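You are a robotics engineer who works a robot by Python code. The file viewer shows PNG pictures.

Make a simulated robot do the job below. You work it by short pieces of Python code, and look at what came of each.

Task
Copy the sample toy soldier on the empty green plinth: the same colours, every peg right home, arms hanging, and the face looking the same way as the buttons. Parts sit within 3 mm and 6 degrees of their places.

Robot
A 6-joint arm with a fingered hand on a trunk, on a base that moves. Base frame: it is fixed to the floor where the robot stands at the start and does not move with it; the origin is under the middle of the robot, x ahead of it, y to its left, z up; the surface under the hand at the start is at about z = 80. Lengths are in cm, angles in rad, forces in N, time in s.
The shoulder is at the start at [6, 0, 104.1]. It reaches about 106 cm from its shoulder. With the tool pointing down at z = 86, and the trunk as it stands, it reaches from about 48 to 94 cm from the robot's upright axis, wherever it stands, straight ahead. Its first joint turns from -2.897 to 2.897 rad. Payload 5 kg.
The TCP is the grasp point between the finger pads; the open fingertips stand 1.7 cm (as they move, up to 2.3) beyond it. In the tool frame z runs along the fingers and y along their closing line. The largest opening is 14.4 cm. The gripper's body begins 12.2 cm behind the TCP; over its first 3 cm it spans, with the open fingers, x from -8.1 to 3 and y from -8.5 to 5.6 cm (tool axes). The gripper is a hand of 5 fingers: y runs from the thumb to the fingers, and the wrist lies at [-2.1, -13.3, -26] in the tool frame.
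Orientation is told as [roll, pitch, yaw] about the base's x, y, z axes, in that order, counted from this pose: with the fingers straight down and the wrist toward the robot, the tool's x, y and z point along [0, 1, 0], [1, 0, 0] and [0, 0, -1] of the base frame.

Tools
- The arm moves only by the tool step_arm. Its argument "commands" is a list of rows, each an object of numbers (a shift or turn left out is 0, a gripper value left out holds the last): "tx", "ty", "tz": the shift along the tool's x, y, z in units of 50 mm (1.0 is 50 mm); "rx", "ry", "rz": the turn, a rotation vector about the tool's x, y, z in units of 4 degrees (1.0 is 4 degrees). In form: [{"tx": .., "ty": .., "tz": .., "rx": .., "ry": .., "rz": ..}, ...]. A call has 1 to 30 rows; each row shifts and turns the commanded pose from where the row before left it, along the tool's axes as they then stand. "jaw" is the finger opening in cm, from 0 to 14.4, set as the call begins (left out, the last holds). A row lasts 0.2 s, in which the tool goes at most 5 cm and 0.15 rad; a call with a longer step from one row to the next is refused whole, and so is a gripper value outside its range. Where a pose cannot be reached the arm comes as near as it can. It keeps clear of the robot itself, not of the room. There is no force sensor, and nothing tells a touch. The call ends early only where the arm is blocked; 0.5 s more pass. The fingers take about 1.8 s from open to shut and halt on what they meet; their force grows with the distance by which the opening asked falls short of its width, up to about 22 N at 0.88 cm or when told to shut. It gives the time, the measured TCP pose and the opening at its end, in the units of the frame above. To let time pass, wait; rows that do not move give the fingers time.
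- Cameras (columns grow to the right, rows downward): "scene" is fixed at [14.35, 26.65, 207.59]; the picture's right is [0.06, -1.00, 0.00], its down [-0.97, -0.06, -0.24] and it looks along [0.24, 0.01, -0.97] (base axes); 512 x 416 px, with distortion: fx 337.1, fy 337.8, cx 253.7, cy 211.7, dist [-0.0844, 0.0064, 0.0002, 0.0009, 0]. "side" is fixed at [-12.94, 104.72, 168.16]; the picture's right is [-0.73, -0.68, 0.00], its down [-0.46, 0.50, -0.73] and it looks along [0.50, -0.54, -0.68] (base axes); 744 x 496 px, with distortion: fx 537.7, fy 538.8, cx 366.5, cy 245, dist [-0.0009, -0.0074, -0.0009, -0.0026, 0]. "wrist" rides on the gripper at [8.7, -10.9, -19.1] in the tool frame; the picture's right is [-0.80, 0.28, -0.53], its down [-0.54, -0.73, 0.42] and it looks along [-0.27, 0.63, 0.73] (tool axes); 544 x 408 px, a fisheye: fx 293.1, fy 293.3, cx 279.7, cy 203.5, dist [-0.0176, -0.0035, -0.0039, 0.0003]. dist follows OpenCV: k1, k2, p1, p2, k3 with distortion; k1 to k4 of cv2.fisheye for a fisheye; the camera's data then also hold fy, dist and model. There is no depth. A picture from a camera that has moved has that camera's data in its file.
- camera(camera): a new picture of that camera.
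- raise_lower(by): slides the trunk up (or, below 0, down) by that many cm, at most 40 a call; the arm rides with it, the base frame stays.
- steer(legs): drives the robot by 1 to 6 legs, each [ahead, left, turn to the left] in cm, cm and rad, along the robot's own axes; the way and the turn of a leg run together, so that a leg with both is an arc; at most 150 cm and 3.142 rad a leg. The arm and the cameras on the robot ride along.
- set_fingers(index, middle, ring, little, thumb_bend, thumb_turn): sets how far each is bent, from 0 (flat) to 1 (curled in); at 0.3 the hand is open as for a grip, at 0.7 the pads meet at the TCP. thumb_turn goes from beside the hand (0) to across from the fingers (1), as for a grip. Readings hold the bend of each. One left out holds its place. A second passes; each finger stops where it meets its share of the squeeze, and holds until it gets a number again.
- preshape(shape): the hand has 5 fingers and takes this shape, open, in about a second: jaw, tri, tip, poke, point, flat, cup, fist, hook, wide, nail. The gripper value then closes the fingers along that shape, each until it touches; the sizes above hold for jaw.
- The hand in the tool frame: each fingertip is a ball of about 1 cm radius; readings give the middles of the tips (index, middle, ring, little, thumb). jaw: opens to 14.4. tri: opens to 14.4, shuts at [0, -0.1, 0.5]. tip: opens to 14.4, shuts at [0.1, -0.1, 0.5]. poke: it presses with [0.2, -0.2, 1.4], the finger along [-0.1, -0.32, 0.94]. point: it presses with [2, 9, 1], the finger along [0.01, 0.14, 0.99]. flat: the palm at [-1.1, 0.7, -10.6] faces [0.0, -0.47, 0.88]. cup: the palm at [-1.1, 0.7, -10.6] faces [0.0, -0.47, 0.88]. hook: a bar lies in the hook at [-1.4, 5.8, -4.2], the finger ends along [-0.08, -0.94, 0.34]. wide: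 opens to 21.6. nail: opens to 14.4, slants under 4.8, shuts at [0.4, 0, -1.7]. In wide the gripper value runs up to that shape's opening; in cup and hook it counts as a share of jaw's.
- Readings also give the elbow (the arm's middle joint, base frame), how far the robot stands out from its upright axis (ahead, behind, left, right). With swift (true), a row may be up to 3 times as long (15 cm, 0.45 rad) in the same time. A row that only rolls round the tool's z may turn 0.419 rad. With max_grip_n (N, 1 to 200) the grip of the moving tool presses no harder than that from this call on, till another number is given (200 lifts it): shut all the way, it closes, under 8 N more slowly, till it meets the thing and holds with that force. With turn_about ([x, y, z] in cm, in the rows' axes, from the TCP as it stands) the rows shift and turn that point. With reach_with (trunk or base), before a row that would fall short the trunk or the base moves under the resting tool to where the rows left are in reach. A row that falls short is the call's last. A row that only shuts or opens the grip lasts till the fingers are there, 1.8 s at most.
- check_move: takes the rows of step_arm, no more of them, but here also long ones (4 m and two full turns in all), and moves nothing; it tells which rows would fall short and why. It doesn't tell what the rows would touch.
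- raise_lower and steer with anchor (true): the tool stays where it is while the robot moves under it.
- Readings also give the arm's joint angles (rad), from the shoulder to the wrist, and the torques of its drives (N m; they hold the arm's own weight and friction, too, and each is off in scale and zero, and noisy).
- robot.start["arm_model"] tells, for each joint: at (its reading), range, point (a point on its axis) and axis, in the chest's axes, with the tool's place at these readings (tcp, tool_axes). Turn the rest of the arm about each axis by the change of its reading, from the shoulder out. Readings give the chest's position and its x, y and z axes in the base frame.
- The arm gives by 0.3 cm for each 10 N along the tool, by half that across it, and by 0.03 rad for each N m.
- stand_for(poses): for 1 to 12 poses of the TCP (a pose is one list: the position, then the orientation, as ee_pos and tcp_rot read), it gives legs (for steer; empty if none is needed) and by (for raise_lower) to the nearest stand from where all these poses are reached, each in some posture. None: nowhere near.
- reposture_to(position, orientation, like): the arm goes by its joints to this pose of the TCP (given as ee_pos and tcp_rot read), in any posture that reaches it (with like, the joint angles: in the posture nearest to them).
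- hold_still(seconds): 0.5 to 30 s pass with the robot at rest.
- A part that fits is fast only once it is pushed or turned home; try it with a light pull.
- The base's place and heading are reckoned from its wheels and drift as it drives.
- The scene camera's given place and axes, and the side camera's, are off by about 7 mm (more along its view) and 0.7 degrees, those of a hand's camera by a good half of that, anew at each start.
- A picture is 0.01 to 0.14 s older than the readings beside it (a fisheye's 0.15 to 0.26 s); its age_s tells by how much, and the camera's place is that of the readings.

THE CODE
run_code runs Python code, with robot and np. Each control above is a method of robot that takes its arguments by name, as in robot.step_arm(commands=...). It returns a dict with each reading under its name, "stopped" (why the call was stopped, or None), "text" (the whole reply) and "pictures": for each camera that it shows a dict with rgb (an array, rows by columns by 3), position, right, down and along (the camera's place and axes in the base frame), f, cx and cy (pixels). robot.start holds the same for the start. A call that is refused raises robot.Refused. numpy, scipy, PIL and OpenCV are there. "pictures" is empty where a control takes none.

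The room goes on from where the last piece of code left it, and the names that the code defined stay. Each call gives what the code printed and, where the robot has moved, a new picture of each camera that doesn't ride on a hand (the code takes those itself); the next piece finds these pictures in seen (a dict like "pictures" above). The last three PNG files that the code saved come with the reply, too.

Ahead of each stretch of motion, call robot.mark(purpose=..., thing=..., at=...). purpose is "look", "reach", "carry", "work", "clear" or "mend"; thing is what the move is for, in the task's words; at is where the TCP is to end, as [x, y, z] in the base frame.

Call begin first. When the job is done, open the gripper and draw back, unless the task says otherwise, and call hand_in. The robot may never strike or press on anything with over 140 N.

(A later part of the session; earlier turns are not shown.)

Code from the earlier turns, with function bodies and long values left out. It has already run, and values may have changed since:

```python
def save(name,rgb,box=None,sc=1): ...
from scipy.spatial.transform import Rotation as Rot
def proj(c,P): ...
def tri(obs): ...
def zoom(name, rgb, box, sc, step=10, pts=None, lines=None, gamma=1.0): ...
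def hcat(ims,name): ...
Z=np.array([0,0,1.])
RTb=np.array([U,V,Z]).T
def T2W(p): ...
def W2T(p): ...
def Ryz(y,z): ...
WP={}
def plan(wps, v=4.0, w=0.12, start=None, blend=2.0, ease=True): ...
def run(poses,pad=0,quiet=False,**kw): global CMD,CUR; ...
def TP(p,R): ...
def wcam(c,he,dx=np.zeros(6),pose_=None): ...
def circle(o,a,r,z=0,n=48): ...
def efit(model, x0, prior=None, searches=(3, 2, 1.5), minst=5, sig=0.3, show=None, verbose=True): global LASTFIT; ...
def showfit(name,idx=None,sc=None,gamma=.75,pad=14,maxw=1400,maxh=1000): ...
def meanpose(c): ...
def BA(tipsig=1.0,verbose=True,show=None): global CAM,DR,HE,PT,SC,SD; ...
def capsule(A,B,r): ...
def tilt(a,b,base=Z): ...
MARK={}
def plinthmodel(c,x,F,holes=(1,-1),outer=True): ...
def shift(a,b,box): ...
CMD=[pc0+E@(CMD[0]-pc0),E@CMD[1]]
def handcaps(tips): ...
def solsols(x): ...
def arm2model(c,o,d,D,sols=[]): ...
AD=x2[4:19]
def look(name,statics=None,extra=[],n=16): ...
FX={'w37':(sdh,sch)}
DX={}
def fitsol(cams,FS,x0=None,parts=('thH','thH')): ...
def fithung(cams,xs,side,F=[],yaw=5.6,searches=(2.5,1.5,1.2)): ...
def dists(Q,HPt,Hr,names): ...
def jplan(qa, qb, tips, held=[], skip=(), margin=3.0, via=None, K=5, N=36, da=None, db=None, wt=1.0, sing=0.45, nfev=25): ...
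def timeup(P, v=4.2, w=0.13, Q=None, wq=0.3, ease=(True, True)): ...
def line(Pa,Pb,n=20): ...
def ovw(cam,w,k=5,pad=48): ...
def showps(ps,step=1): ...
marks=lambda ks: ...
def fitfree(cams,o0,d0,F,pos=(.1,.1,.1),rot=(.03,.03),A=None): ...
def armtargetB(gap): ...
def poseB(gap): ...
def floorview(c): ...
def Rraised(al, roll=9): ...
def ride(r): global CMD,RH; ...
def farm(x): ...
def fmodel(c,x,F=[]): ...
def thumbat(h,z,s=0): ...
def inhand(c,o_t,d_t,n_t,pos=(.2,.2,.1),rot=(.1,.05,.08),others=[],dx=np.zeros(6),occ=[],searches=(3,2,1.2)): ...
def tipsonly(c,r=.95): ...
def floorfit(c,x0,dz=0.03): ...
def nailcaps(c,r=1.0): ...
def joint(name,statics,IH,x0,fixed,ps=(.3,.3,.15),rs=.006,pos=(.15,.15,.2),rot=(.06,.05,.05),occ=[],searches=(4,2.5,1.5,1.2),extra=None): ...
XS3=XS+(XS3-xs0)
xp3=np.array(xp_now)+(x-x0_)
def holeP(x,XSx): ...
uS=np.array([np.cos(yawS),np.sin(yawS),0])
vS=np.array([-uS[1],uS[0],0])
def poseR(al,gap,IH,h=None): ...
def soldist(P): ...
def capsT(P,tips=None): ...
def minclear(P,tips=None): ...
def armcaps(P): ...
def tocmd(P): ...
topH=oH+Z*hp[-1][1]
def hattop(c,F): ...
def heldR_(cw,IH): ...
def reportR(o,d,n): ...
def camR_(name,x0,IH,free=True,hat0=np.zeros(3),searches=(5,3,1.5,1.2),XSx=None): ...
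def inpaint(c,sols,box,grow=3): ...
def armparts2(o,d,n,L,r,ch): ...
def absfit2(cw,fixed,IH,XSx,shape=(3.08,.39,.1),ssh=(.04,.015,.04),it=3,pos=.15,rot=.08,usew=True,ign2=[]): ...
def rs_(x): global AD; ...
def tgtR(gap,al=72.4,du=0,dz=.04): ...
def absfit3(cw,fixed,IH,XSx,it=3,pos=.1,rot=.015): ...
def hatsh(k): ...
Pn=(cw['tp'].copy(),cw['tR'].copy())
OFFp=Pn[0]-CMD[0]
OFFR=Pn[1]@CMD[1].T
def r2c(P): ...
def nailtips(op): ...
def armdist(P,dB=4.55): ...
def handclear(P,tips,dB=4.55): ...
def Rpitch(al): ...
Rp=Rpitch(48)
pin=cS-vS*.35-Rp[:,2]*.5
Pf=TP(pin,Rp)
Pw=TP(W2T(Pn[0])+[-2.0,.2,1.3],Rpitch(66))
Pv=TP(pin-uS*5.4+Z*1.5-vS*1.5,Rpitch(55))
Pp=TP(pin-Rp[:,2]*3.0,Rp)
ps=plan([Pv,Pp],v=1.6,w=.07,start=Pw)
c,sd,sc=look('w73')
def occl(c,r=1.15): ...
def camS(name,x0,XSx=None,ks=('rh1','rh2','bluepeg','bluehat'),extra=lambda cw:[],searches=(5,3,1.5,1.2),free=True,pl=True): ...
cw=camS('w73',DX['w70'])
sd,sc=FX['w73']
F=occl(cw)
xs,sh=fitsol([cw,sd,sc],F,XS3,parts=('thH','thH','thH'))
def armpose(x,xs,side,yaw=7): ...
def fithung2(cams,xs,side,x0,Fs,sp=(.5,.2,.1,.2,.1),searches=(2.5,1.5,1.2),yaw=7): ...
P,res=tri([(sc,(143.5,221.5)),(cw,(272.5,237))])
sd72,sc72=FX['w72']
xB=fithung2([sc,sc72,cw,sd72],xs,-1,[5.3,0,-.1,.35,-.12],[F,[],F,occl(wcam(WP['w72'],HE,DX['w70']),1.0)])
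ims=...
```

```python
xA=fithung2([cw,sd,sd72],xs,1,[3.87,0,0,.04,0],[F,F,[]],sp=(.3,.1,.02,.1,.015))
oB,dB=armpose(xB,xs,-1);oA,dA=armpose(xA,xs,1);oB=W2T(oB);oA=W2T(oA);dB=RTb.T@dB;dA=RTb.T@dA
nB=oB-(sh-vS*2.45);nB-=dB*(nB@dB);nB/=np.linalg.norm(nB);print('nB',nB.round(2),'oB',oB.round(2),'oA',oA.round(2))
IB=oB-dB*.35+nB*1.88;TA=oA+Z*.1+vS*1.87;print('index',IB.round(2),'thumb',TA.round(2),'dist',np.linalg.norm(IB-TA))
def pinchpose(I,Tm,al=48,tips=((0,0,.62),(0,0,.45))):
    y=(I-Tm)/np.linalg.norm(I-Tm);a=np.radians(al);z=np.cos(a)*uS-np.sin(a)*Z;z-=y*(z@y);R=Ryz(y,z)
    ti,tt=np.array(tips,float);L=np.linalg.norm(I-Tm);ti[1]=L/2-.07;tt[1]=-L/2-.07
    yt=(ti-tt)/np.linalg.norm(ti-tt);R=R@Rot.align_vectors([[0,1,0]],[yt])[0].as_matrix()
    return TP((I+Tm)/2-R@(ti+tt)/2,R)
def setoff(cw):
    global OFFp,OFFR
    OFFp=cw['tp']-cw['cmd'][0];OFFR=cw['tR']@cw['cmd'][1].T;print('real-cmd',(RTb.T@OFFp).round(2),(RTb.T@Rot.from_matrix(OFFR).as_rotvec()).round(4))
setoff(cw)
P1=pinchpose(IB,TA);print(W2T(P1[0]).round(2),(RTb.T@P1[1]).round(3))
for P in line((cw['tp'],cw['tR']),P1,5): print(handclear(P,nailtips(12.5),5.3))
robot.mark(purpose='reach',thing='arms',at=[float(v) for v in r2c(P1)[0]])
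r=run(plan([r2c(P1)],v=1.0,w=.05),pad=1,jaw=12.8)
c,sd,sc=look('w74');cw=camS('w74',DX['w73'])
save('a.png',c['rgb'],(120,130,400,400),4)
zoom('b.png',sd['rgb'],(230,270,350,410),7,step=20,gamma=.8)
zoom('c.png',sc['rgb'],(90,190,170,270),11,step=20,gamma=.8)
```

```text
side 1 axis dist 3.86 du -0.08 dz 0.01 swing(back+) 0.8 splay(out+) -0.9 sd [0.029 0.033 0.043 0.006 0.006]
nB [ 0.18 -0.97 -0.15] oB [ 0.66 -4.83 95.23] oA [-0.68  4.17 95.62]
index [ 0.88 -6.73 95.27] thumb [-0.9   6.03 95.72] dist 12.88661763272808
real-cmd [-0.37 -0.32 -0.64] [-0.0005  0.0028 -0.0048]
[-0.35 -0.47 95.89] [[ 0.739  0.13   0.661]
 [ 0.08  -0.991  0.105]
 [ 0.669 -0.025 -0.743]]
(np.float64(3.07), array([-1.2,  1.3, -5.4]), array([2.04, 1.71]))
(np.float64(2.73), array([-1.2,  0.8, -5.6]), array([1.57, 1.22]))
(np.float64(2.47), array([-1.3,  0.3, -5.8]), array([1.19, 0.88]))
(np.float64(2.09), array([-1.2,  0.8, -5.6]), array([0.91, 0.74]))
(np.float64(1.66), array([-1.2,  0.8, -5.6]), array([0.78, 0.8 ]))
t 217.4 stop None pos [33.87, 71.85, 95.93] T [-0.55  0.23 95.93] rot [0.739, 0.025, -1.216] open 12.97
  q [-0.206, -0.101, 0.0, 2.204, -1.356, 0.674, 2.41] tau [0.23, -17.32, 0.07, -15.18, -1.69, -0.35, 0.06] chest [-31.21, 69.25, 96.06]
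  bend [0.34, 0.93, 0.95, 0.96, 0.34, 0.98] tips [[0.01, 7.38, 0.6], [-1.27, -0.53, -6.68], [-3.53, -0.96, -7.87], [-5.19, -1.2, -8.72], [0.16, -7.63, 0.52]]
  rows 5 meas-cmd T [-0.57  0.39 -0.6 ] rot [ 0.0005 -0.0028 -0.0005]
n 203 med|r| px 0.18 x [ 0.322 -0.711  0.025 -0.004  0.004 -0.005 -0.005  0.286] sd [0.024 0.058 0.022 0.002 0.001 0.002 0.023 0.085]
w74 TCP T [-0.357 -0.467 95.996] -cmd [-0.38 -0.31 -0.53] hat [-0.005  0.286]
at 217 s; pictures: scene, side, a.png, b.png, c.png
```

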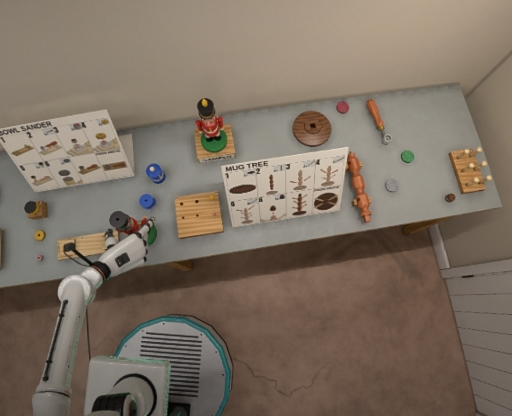

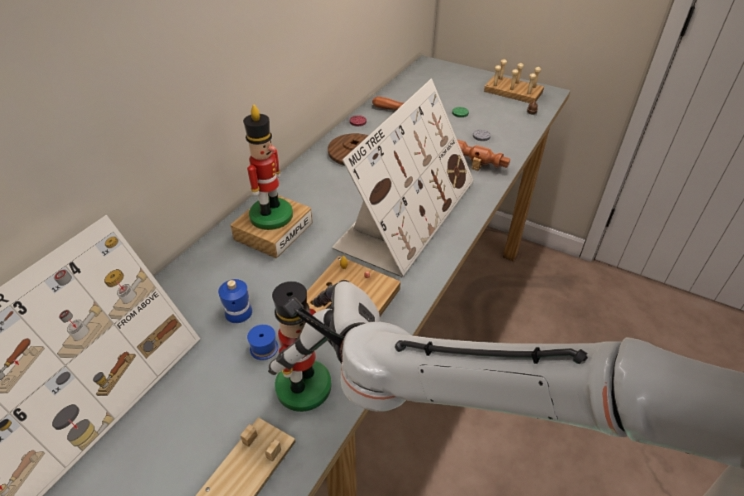

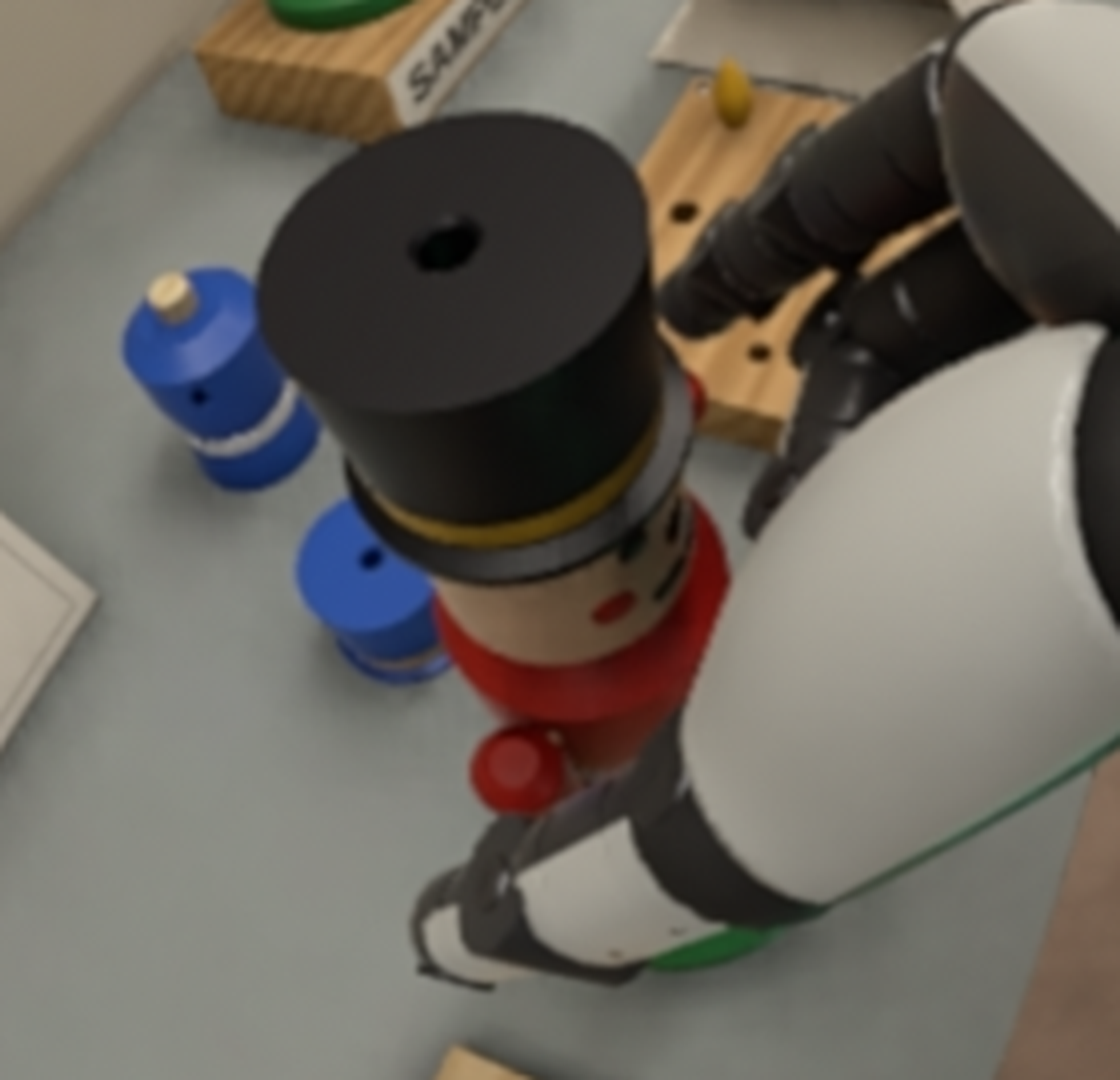

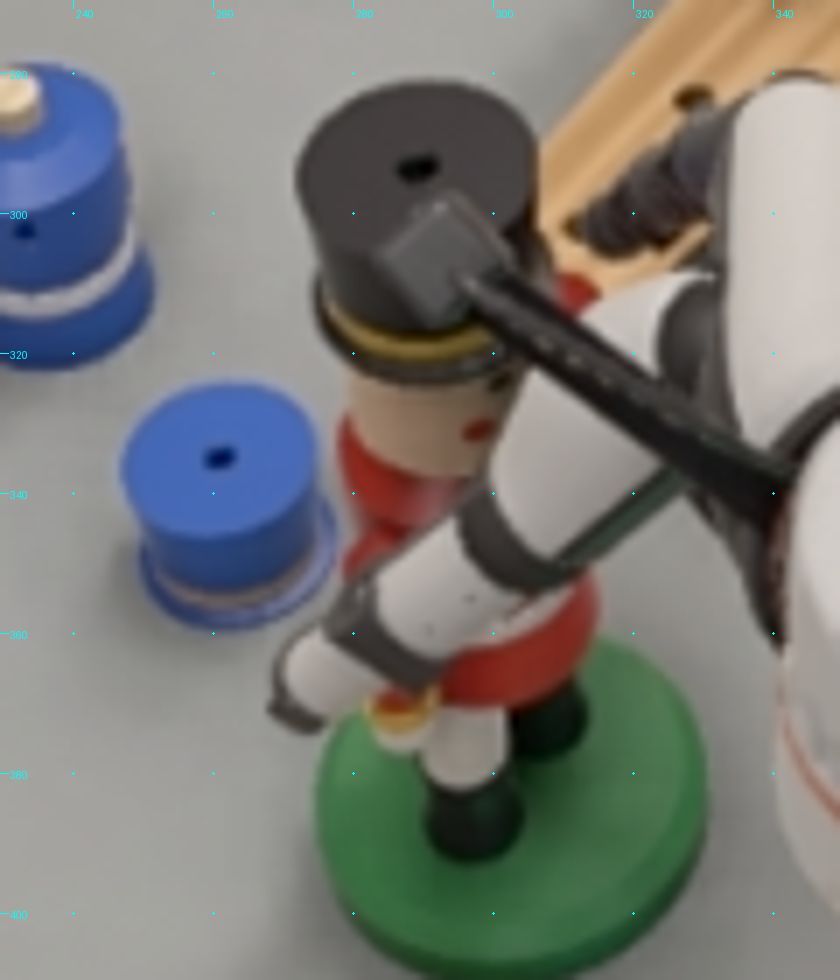

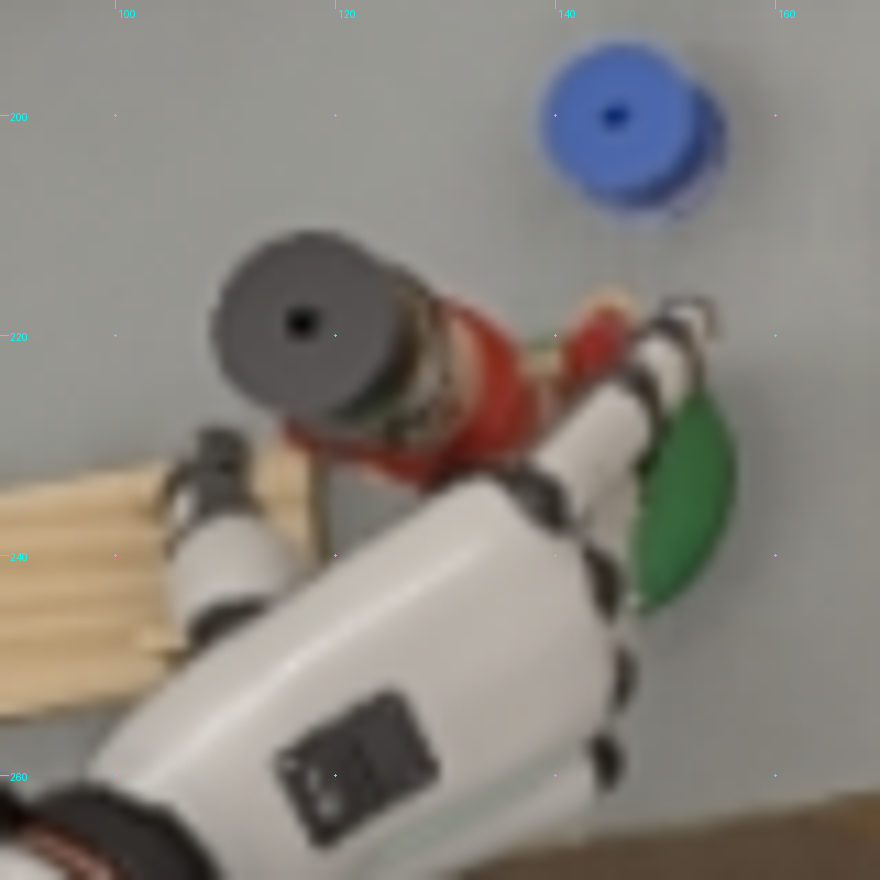

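```python
def ballring(c,P,r):
    v=P-np.array(c['position']);v/=np.linalg.norm(v);a=np.cross(v,Z);a/=np.linalg.norm(a);b=np.cross(v,a);t=np.linspace(0,2*np.pi,30)
    return proj(c,P+r*(np.cos(t)[:,None]*a+np.sin(t)[:,None]*b))
def tipsW(cw): return [cw['tp']+cw['tR']@cw['tips'][i] for i in(0,4)]
F=occl(cw)
xs4,sh4=fitsol([sd,sc,FX['w73'][0],FX['w73'][1]],F,XS3,parts=('thH',)*4)
xs5,sh5=fitsol([cw],F,xs,parts=('thH',))
print('tips',[W2T(t).round(2) for t in tipsW(cw)])
Ls=lambda k:[ballring(k,t,1.0) for t in tipsW(cw)]+[proj(k,[T2W(sh+vS*s) for s in(-8,8)])]
ims=[zoom(None,c['rgb'],(210,180,330,390),4,step=20,gamma=.6,lines=Ls(cw)),zoom(None,sd['rgb'],(260,285,335,385),8,step=20,gamma=.7,lines=Ls(sd))];hcat(ims,'a.png')
zoom('b.png',sc['rgb'],(98,205,162,245),20,step=10,gamma=.8,lines=Ls(sc))
```

```text
soldier [-0.166  0.316 89.481 -0.001 -0.004 -0.514  0.238  0.112 -0.006] shoulder centre [-0.191  0.322 95.611] sd [0.04  0.037 0.02  0.005 0.005]
soldier [-0.073  0.399 89.492 -0.006 -0.    -0.129 -0.013  0.005  0.025] shoulder centre [-0.076  0.436 95.622] sd [0.03  0.031 0.018 0.004 0.003]
tips [array([ 1.  , -7.72, 95.4 ]), array([-0.88,  7.16, 95.88])]
at 217 s; pictures: a.png, b.png
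```

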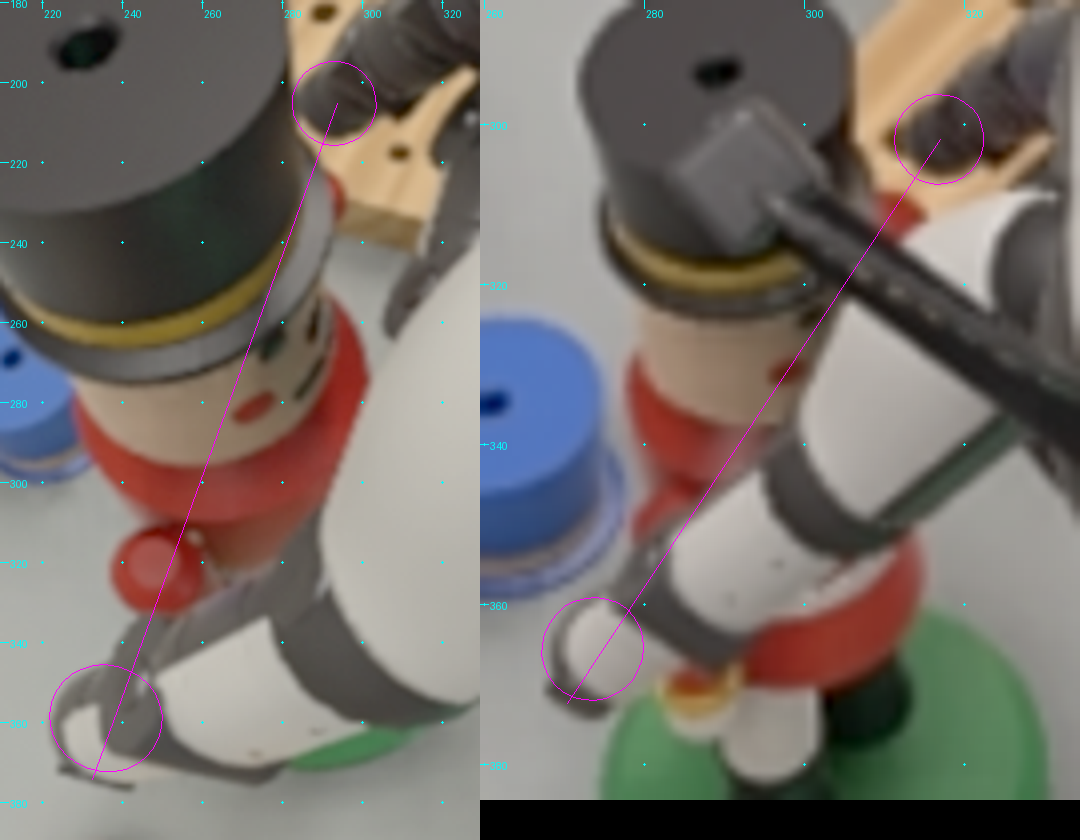

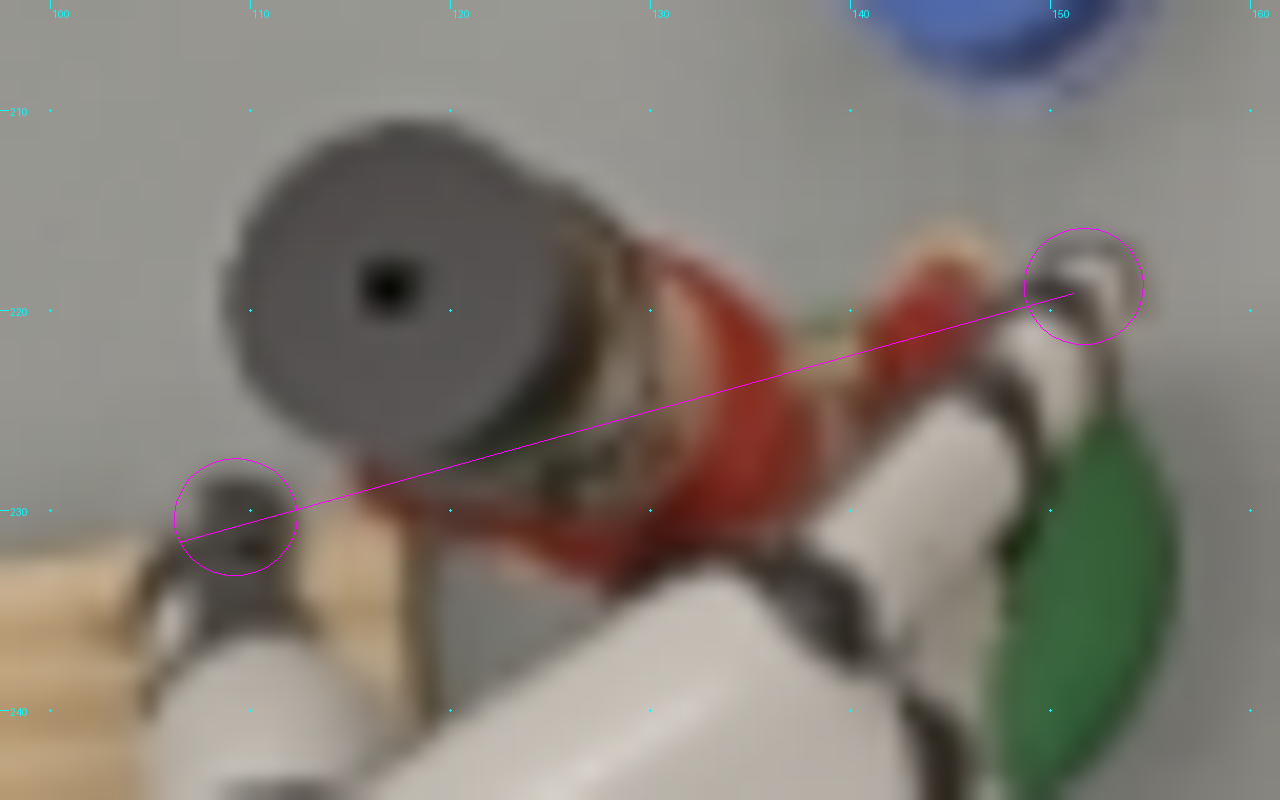

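```python
setoff(cw)
robot.mark(purpose='work',thing='arms',at=[float(v) for v in CMD[0]])
r=run([tuple(CMD)]*3,jaw=10.6,max_grip_n=12)
def views(name,prev,box=(200,170,340,390)):
    global c,sd,sc,cw
    c,sd,sc=look(name);cw=camS(name,DX[prev])
    print('hat shift',shift(FX['w73'][0]['rgb'],sd['rgb'],(270,280,290,312))[0],shift(FX['w73'][1]['rgb'],sc['rgb'],(106,206,128,224))[0],'tips',[W2T(t).round(2) for t in tipsW(cw)])
    ims=[zoom(None,c['rgb'],box,4,step=20,gamma=.6),zoom(None,sd['rgb'],(260,275,335,415),6,step=20,gamma=.7)];hcat(ims,'a.png')
    zoom('b.png',sc['rgb'],(98,205,162,245),20,step=10,gamma=.8)
views('w75','w74')
```

```text
real-cmd [-0.38 -0.31 -0.53] [-0.0041  0.0015 -0.0056]
t 219.4 stop None pos [33.84, 71.85, 95.94] T [-0.58  0.24 95.94] rot [0.739, 0.025, -1.216] open 10.51
  q [-0.206, -0.101, 0.0, 2.206, -1.356, 0.674, 2.412] tau [0.52, -16.78, 0.06, -15.51, -1.61, -0.43, 0.01] chest [-31.21, 69.25, 96.06]
  bend [0.4, 0.93, 0.95, 0.96, 0.41, 0.99] tips [[0.01, 6.27, 0.62], [-1.27, -0.53, -6.68], [-3.59, -0.99, -7.78], [-5.19, -1.2, -8.72], [0.01, -6.56, 0.45]]
  rows 3 meas-cmd T [-0.6   0.39 -0.59] rot [ 0.0005 -0.0028 -0.0005]
n 199 med|r| px 0.14 x [ 0.328 -0.692 -0.081 -0.001  0.005 -0.005 -0.004  0.16 ] sd [0.022 0.053 0.022 0.002 0.001 0.002 0.022 0.08 ]
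w75 TCP T [-0.37  -0.448 95.904] -cmd [-0.39 -0.29 -0.63] hat [-0.004  0.16 ]
hat shift [ 0.35 -0.27] [ 0.33 -0.02] tips [array([ 0.86, -6.6 , 95.3 ]), array([-0.91,  6.1 , 95.73])]
at 219 s; pictures: scene, side, a.png, b.png
```

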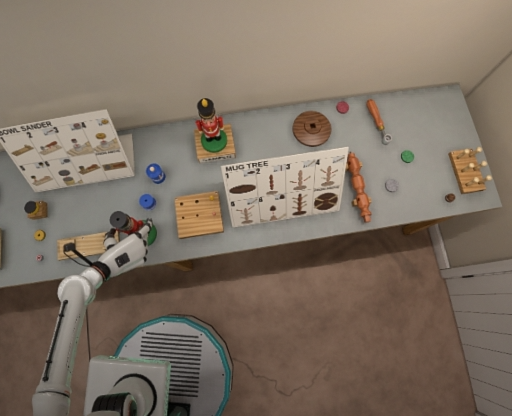

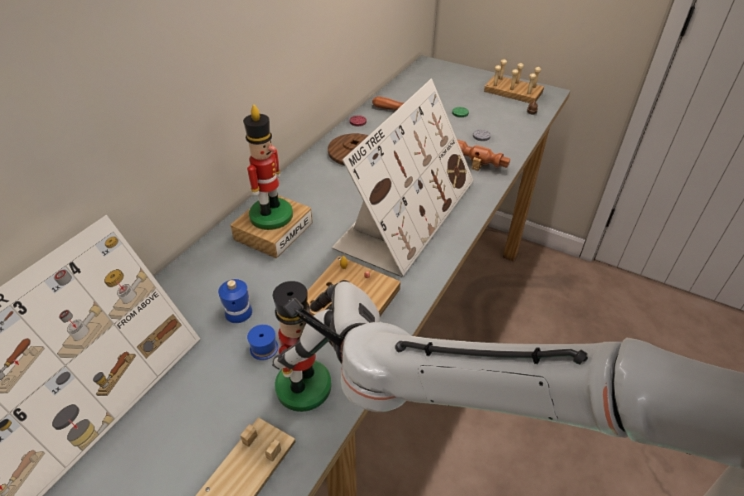

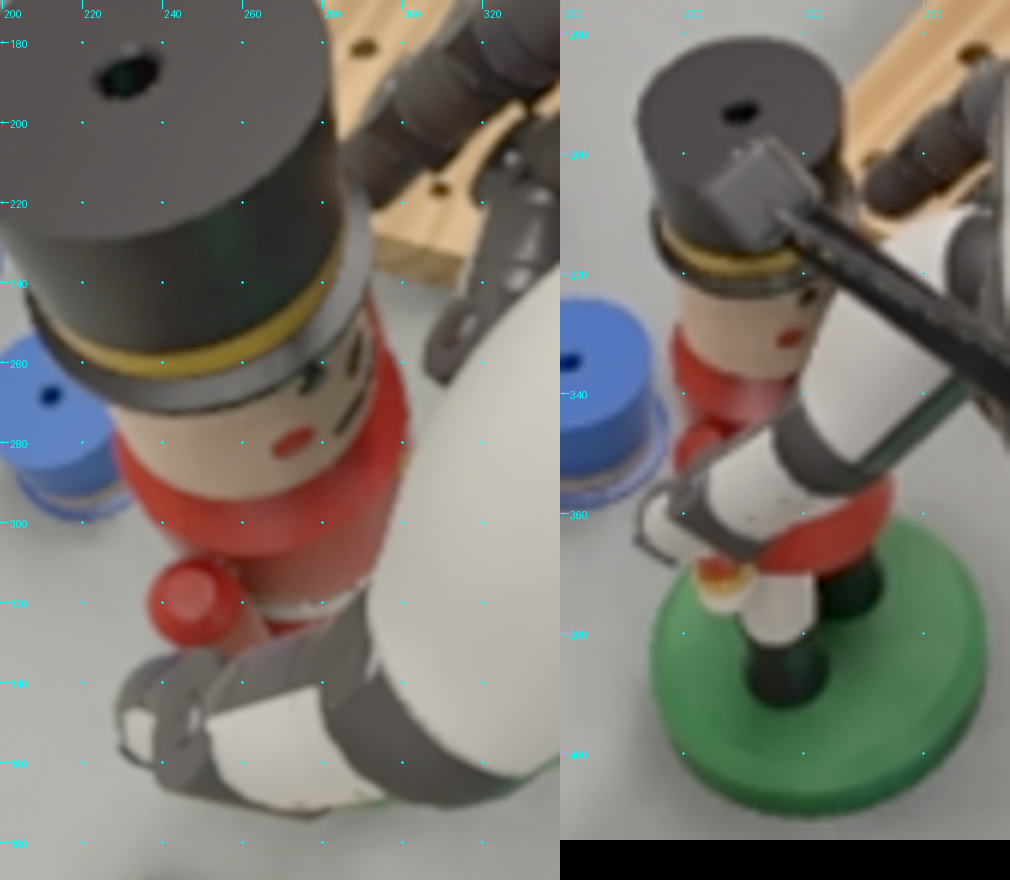

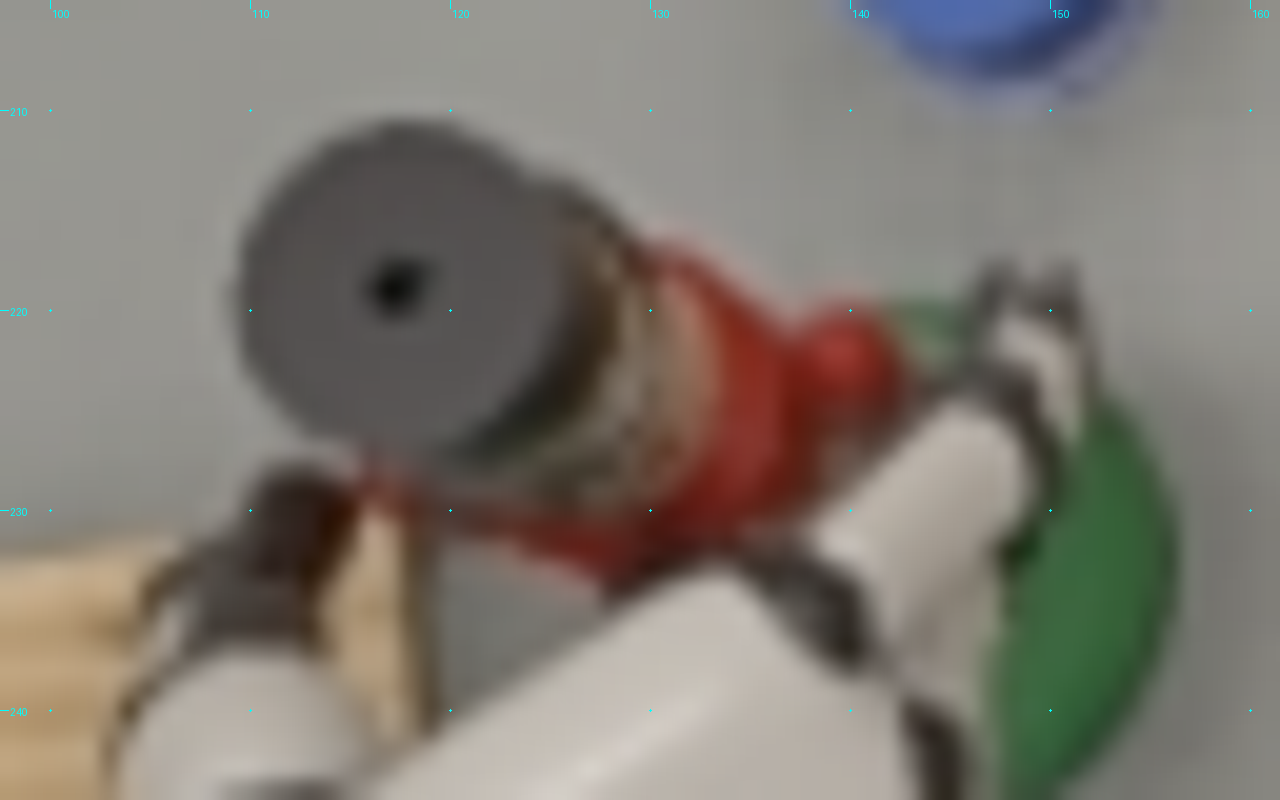

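```python
F=occl(cw,1.0)
xs,sh=fitsol([cw,sd,sc],F,XS3,parts=('thH','thH','thH'))
xB=fithung2([sc],xs,-1,[3.95,0,0,0,0],[F],sp=(.5,.1,.02,.1,.02));showfit('a.png',sc=25)
xA=fithung2([cw,sd],xs,1,[3.87,0,0,.04,0],[F,F],sp=(.3,.1,.02,.1,.015));showfit('b.png')
xs5,sh5=fitsol([cw],F,xs,parts=('thH',))
for t in tipsW(cw): d=W2T(t)-sh5;print('tip rel',np.round([d@uS,d@vS,d[2]],2))
```

```text
soldier [ 0.025  0.328 89.43  -0.    -0.013 -0.067 -0.122  0.15  -0.009] shoulder centre [-0.056  0.331 95.56 ] sd [0.03  0.025 0.016 0.003 0.004]
side -1 axis dist 3.83 du -0.26 dz -0.00 swing(back+) -3.3 splay(out+) -0.3 sd [0.093 0.084 0.04  0.072 0.041]
side 1 axis dist 3.83 du 0.05 dz 0.00 swing(back+) -0.4 splay(out+) -0.9 sd [0.021 0.023 0.039 0.006 0.006]
soldier [-0.056  0.334 89.491 -0.005 -0.002 -0.181 -0.021  0.022 -0.012] shoulder centre [-0.071  0.362 95.621] sd [0.031 0.027 0.018 0.003 0.003]
tip rel [ 0.07 -7.02 -0.32]
tip rel [-0.14  5.8   0.11]
at 219 s; pictures: a.png, b.png
```

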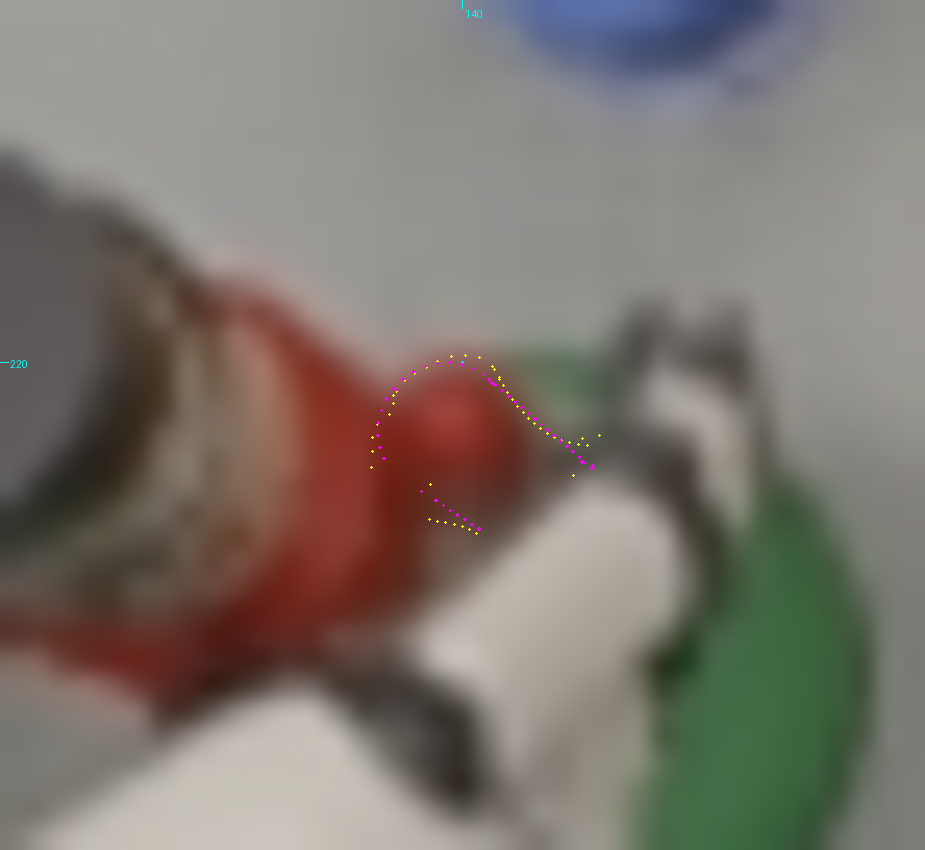

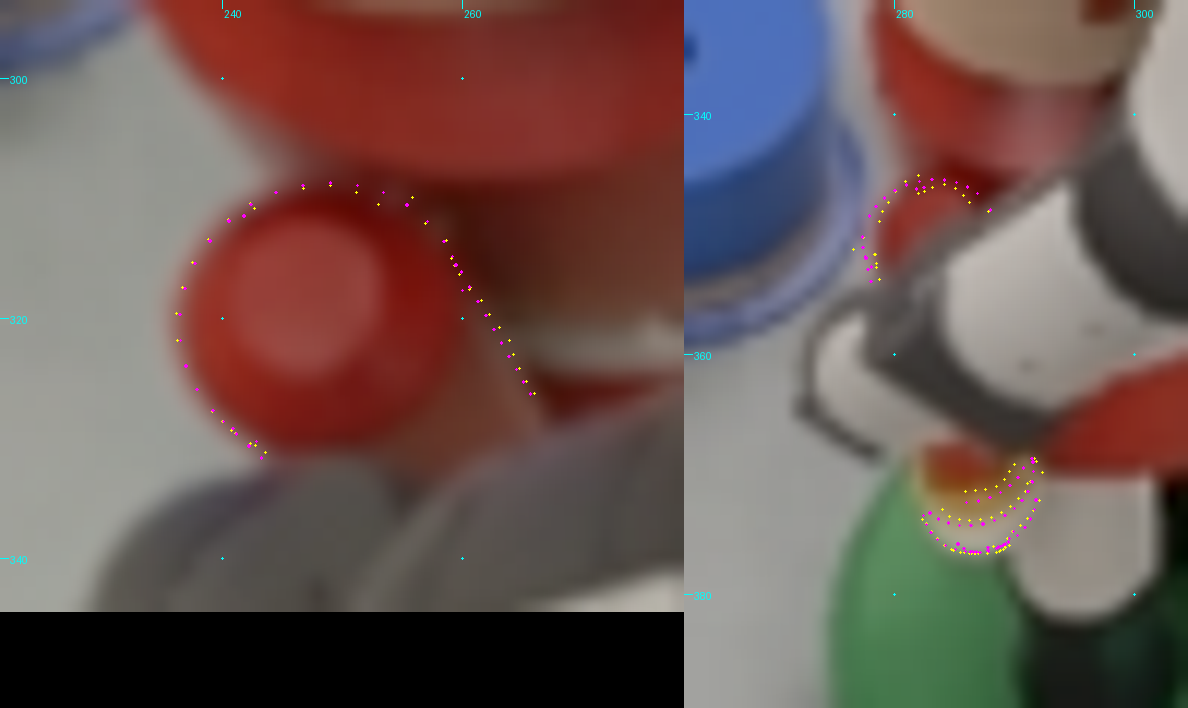

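```python
setoff(cw)
yw=np.radians(5.6);v2=np.array([-np.sin(yw),np.cos(yw),0]);cen=sh5+uS*(-.04);cen[2]=95.6
P2=pinchpose(cen-v2*6.35,cen+v2*6.35);print(W2T(P2[0]).round(2),(RTb.T@(r2c(P2)[0]-CMD[0])).round(2))
robot.mark(purpose='work',thing='arms',at=[float(v) for v in r2c(P2)[0]])
r=run(plan([r2c(P2)],v=.4,w=.03,ease=False),quiet=True)
c,sd,sc=look('w76');cw=camS('w76',DX['w75']);F=occl(cw,1.0)
xs5,sh5=fitsol([cw],F,xs,parts=('thH',))
for t in tipsW(cw): d=W2T(t)-sh5;print('tip rel',np.round([d@uS,d@vS,d[2]],2))
zoom('b.png',sc['rgb'],(98,205,162,245),20,step=10,gamma=.8)
```

```text
real-cmd [-0.39 -0.29 -0.63] [-0.0015  0.0017 -0.0055]
[-0.46  0.26 96.  ] [-0.09  0.71  0.09]
  rows 2 meas-cmd T [-0.59  0.37 -0.49] rot [-0.0025  0.0006 -0.0004]
n 192 med|r| px 0.18 x [ 0.393 -0.899 -0.084  0.     0.005  0.001 -0.009  0.005] sd [0.027 0.027 0.02  0.002 0.001 0.002 0.03  0.023]
w76 TCP T [-0.454  0.026 96.037] -cmd [-0.38 -0.52 -0.59] hat [-0.009  0.005]
soldier [-0.085  0.186 89.493 -0.004  0.    -0.061 -0.041 -0.004 -0.019] shoulder centre [-0.083  0.213 95.623] sd [0.029 0.03  0.019 0.003 0.003]
tip rel [-0.14 -6.42  0.01]
tip rel [0.09 6.41 0.03]
at 220 s; pictures: scene, side, b.png
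```

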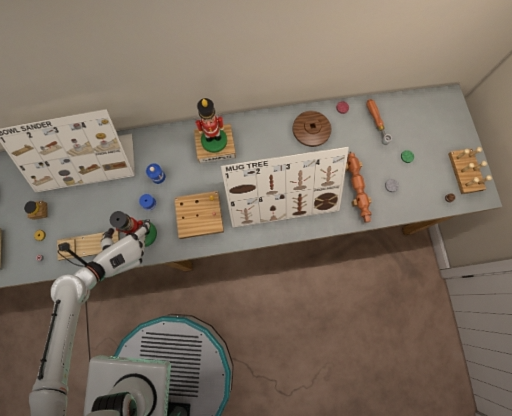

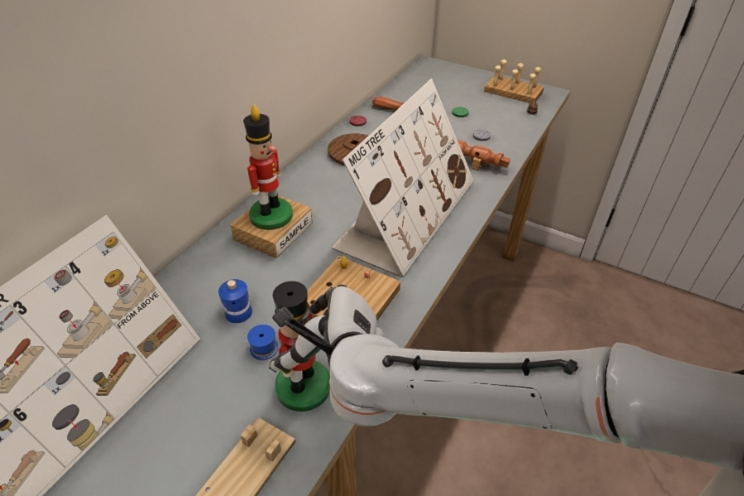

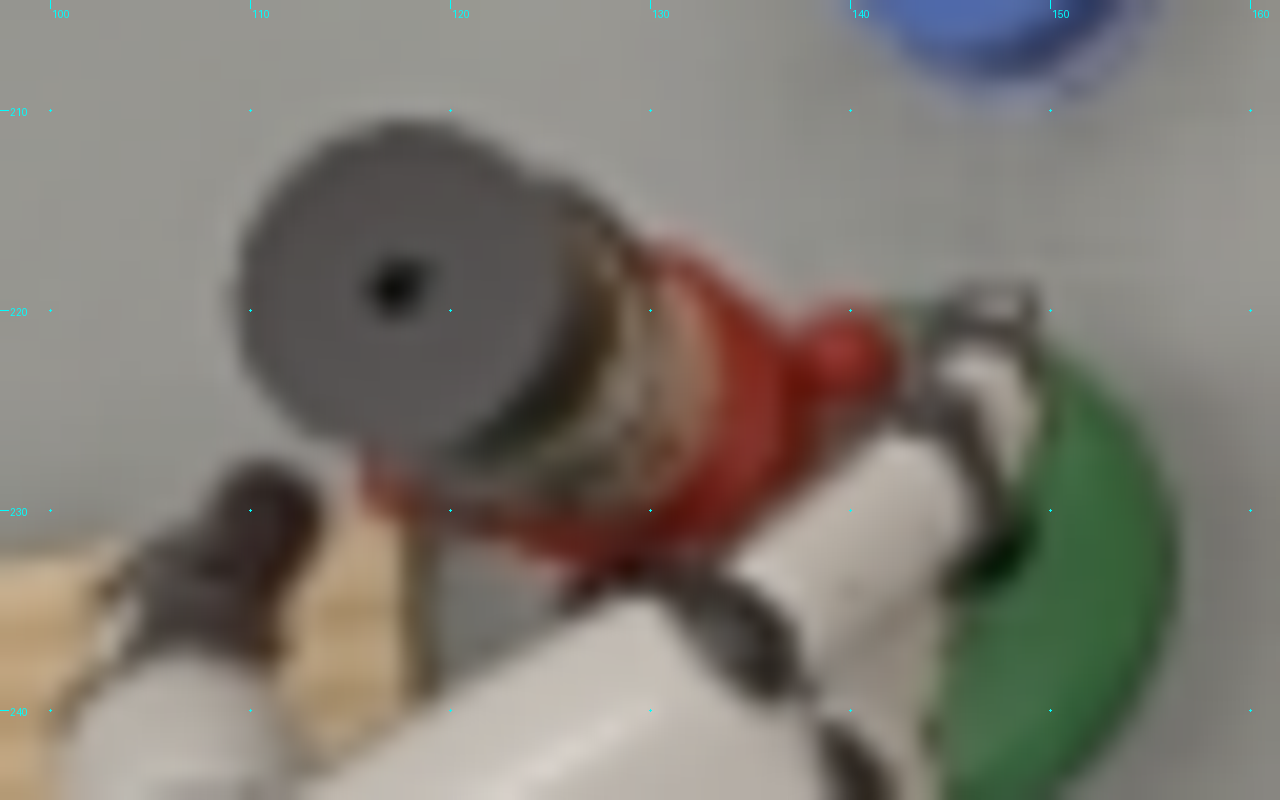

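```python
r=run([tuple(CMD)]*4,jaw=8.7,max_grip_n=12)
views('w77','w76');F=occl(cw,1.0)
xs,sh=fitsol([cw,sd,sc],F,XS3,parts=('thH','thH','thH'))
xA=fithung2([cw,sd],xs,1,[3.83,0,0,0,0],[F,F],sp=(.3,.1,.02,.1,.015))
xs5,sh5=fitsol([cw],F,xs,parts=('thH',))
for t in tipsW(cw): d=W2T(t)-sh5;print('tip rel',np.round([d@uS,d@vS,d[2]],2))
```

```text
t 222.0 stop None pos [33.6, 72.47, 96.14] T [-0.68  0.89 96.14] rot [0.734, -0.011, -1.257] open 8.99
  q [-0.26, -0.087, 0.0, 2.199, -1.422, 0.778, 2.452] tau [0.18, -16.12, 0.07, -15.1, -1.84, -0.28, 0.04] chest [-31.21, 69.25, 96.06]
  bend [0.45, 0.93, 0.95, 0.96, 0.45, 0.99] tips [[-0.01, 5.52, 0.58], [-1.27, -0.53, -6.68], [-3.56, -0.94, -7.84], [-5.19, -1.2, -8.72], [0.03, -5.6, 0.41]]
  rows 4 meas-cmd T [-0.61  0.34 -0.48] rot [-0.0025  0.0006 -0.0004]
n 194 med|r| px 0.18 x [ 0.303 -0.905 -0.103  0.004  0.004  0.001 -0.004  0.008] sd [0.023 0.027 0.02  0.002 0.001 0.002 0.022 0.028]
w77 TCP T [-0.559  0.012 96.032] -cmd [-0.49 -0.54 -0.59] hat [-0.004  0.008]
hat shift [ 0.14 -0.39] [ 0.24 -0.06] tips [array([ 0.34, -5.45, 95.62]), array([-0.8 ,  5.61, 95.72])]
soldier [-0.095  0.248 89.5   -0.002 -0.001  0.089 -0.039  0.027 -0.025] shoulder centre [-0.101  0.259 95.63 ] sd [0.027 0.026 0.015 0.003 0.003]
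side 1 axis dist 3.77 du 0.06 dz 0.00 swing(back+) 2.2 splay(out+) 1.7 sd [0.025 0.022 0.04  0.007 0.006]
soldier [-0.079  0.235 89.504 -0.003 -0.     0.062 -0.028 -0.001 -0.029] shoulder centre [-0.081  0.252 95.634] sd [0.029 0.029 0.019 0.003 0.003]
tip rel [-0.27 -5.71 -0.01]
tip rel [-0.06  5.41  0.08]
at 222 s; pictures: scene, side, a.png, b.png
```

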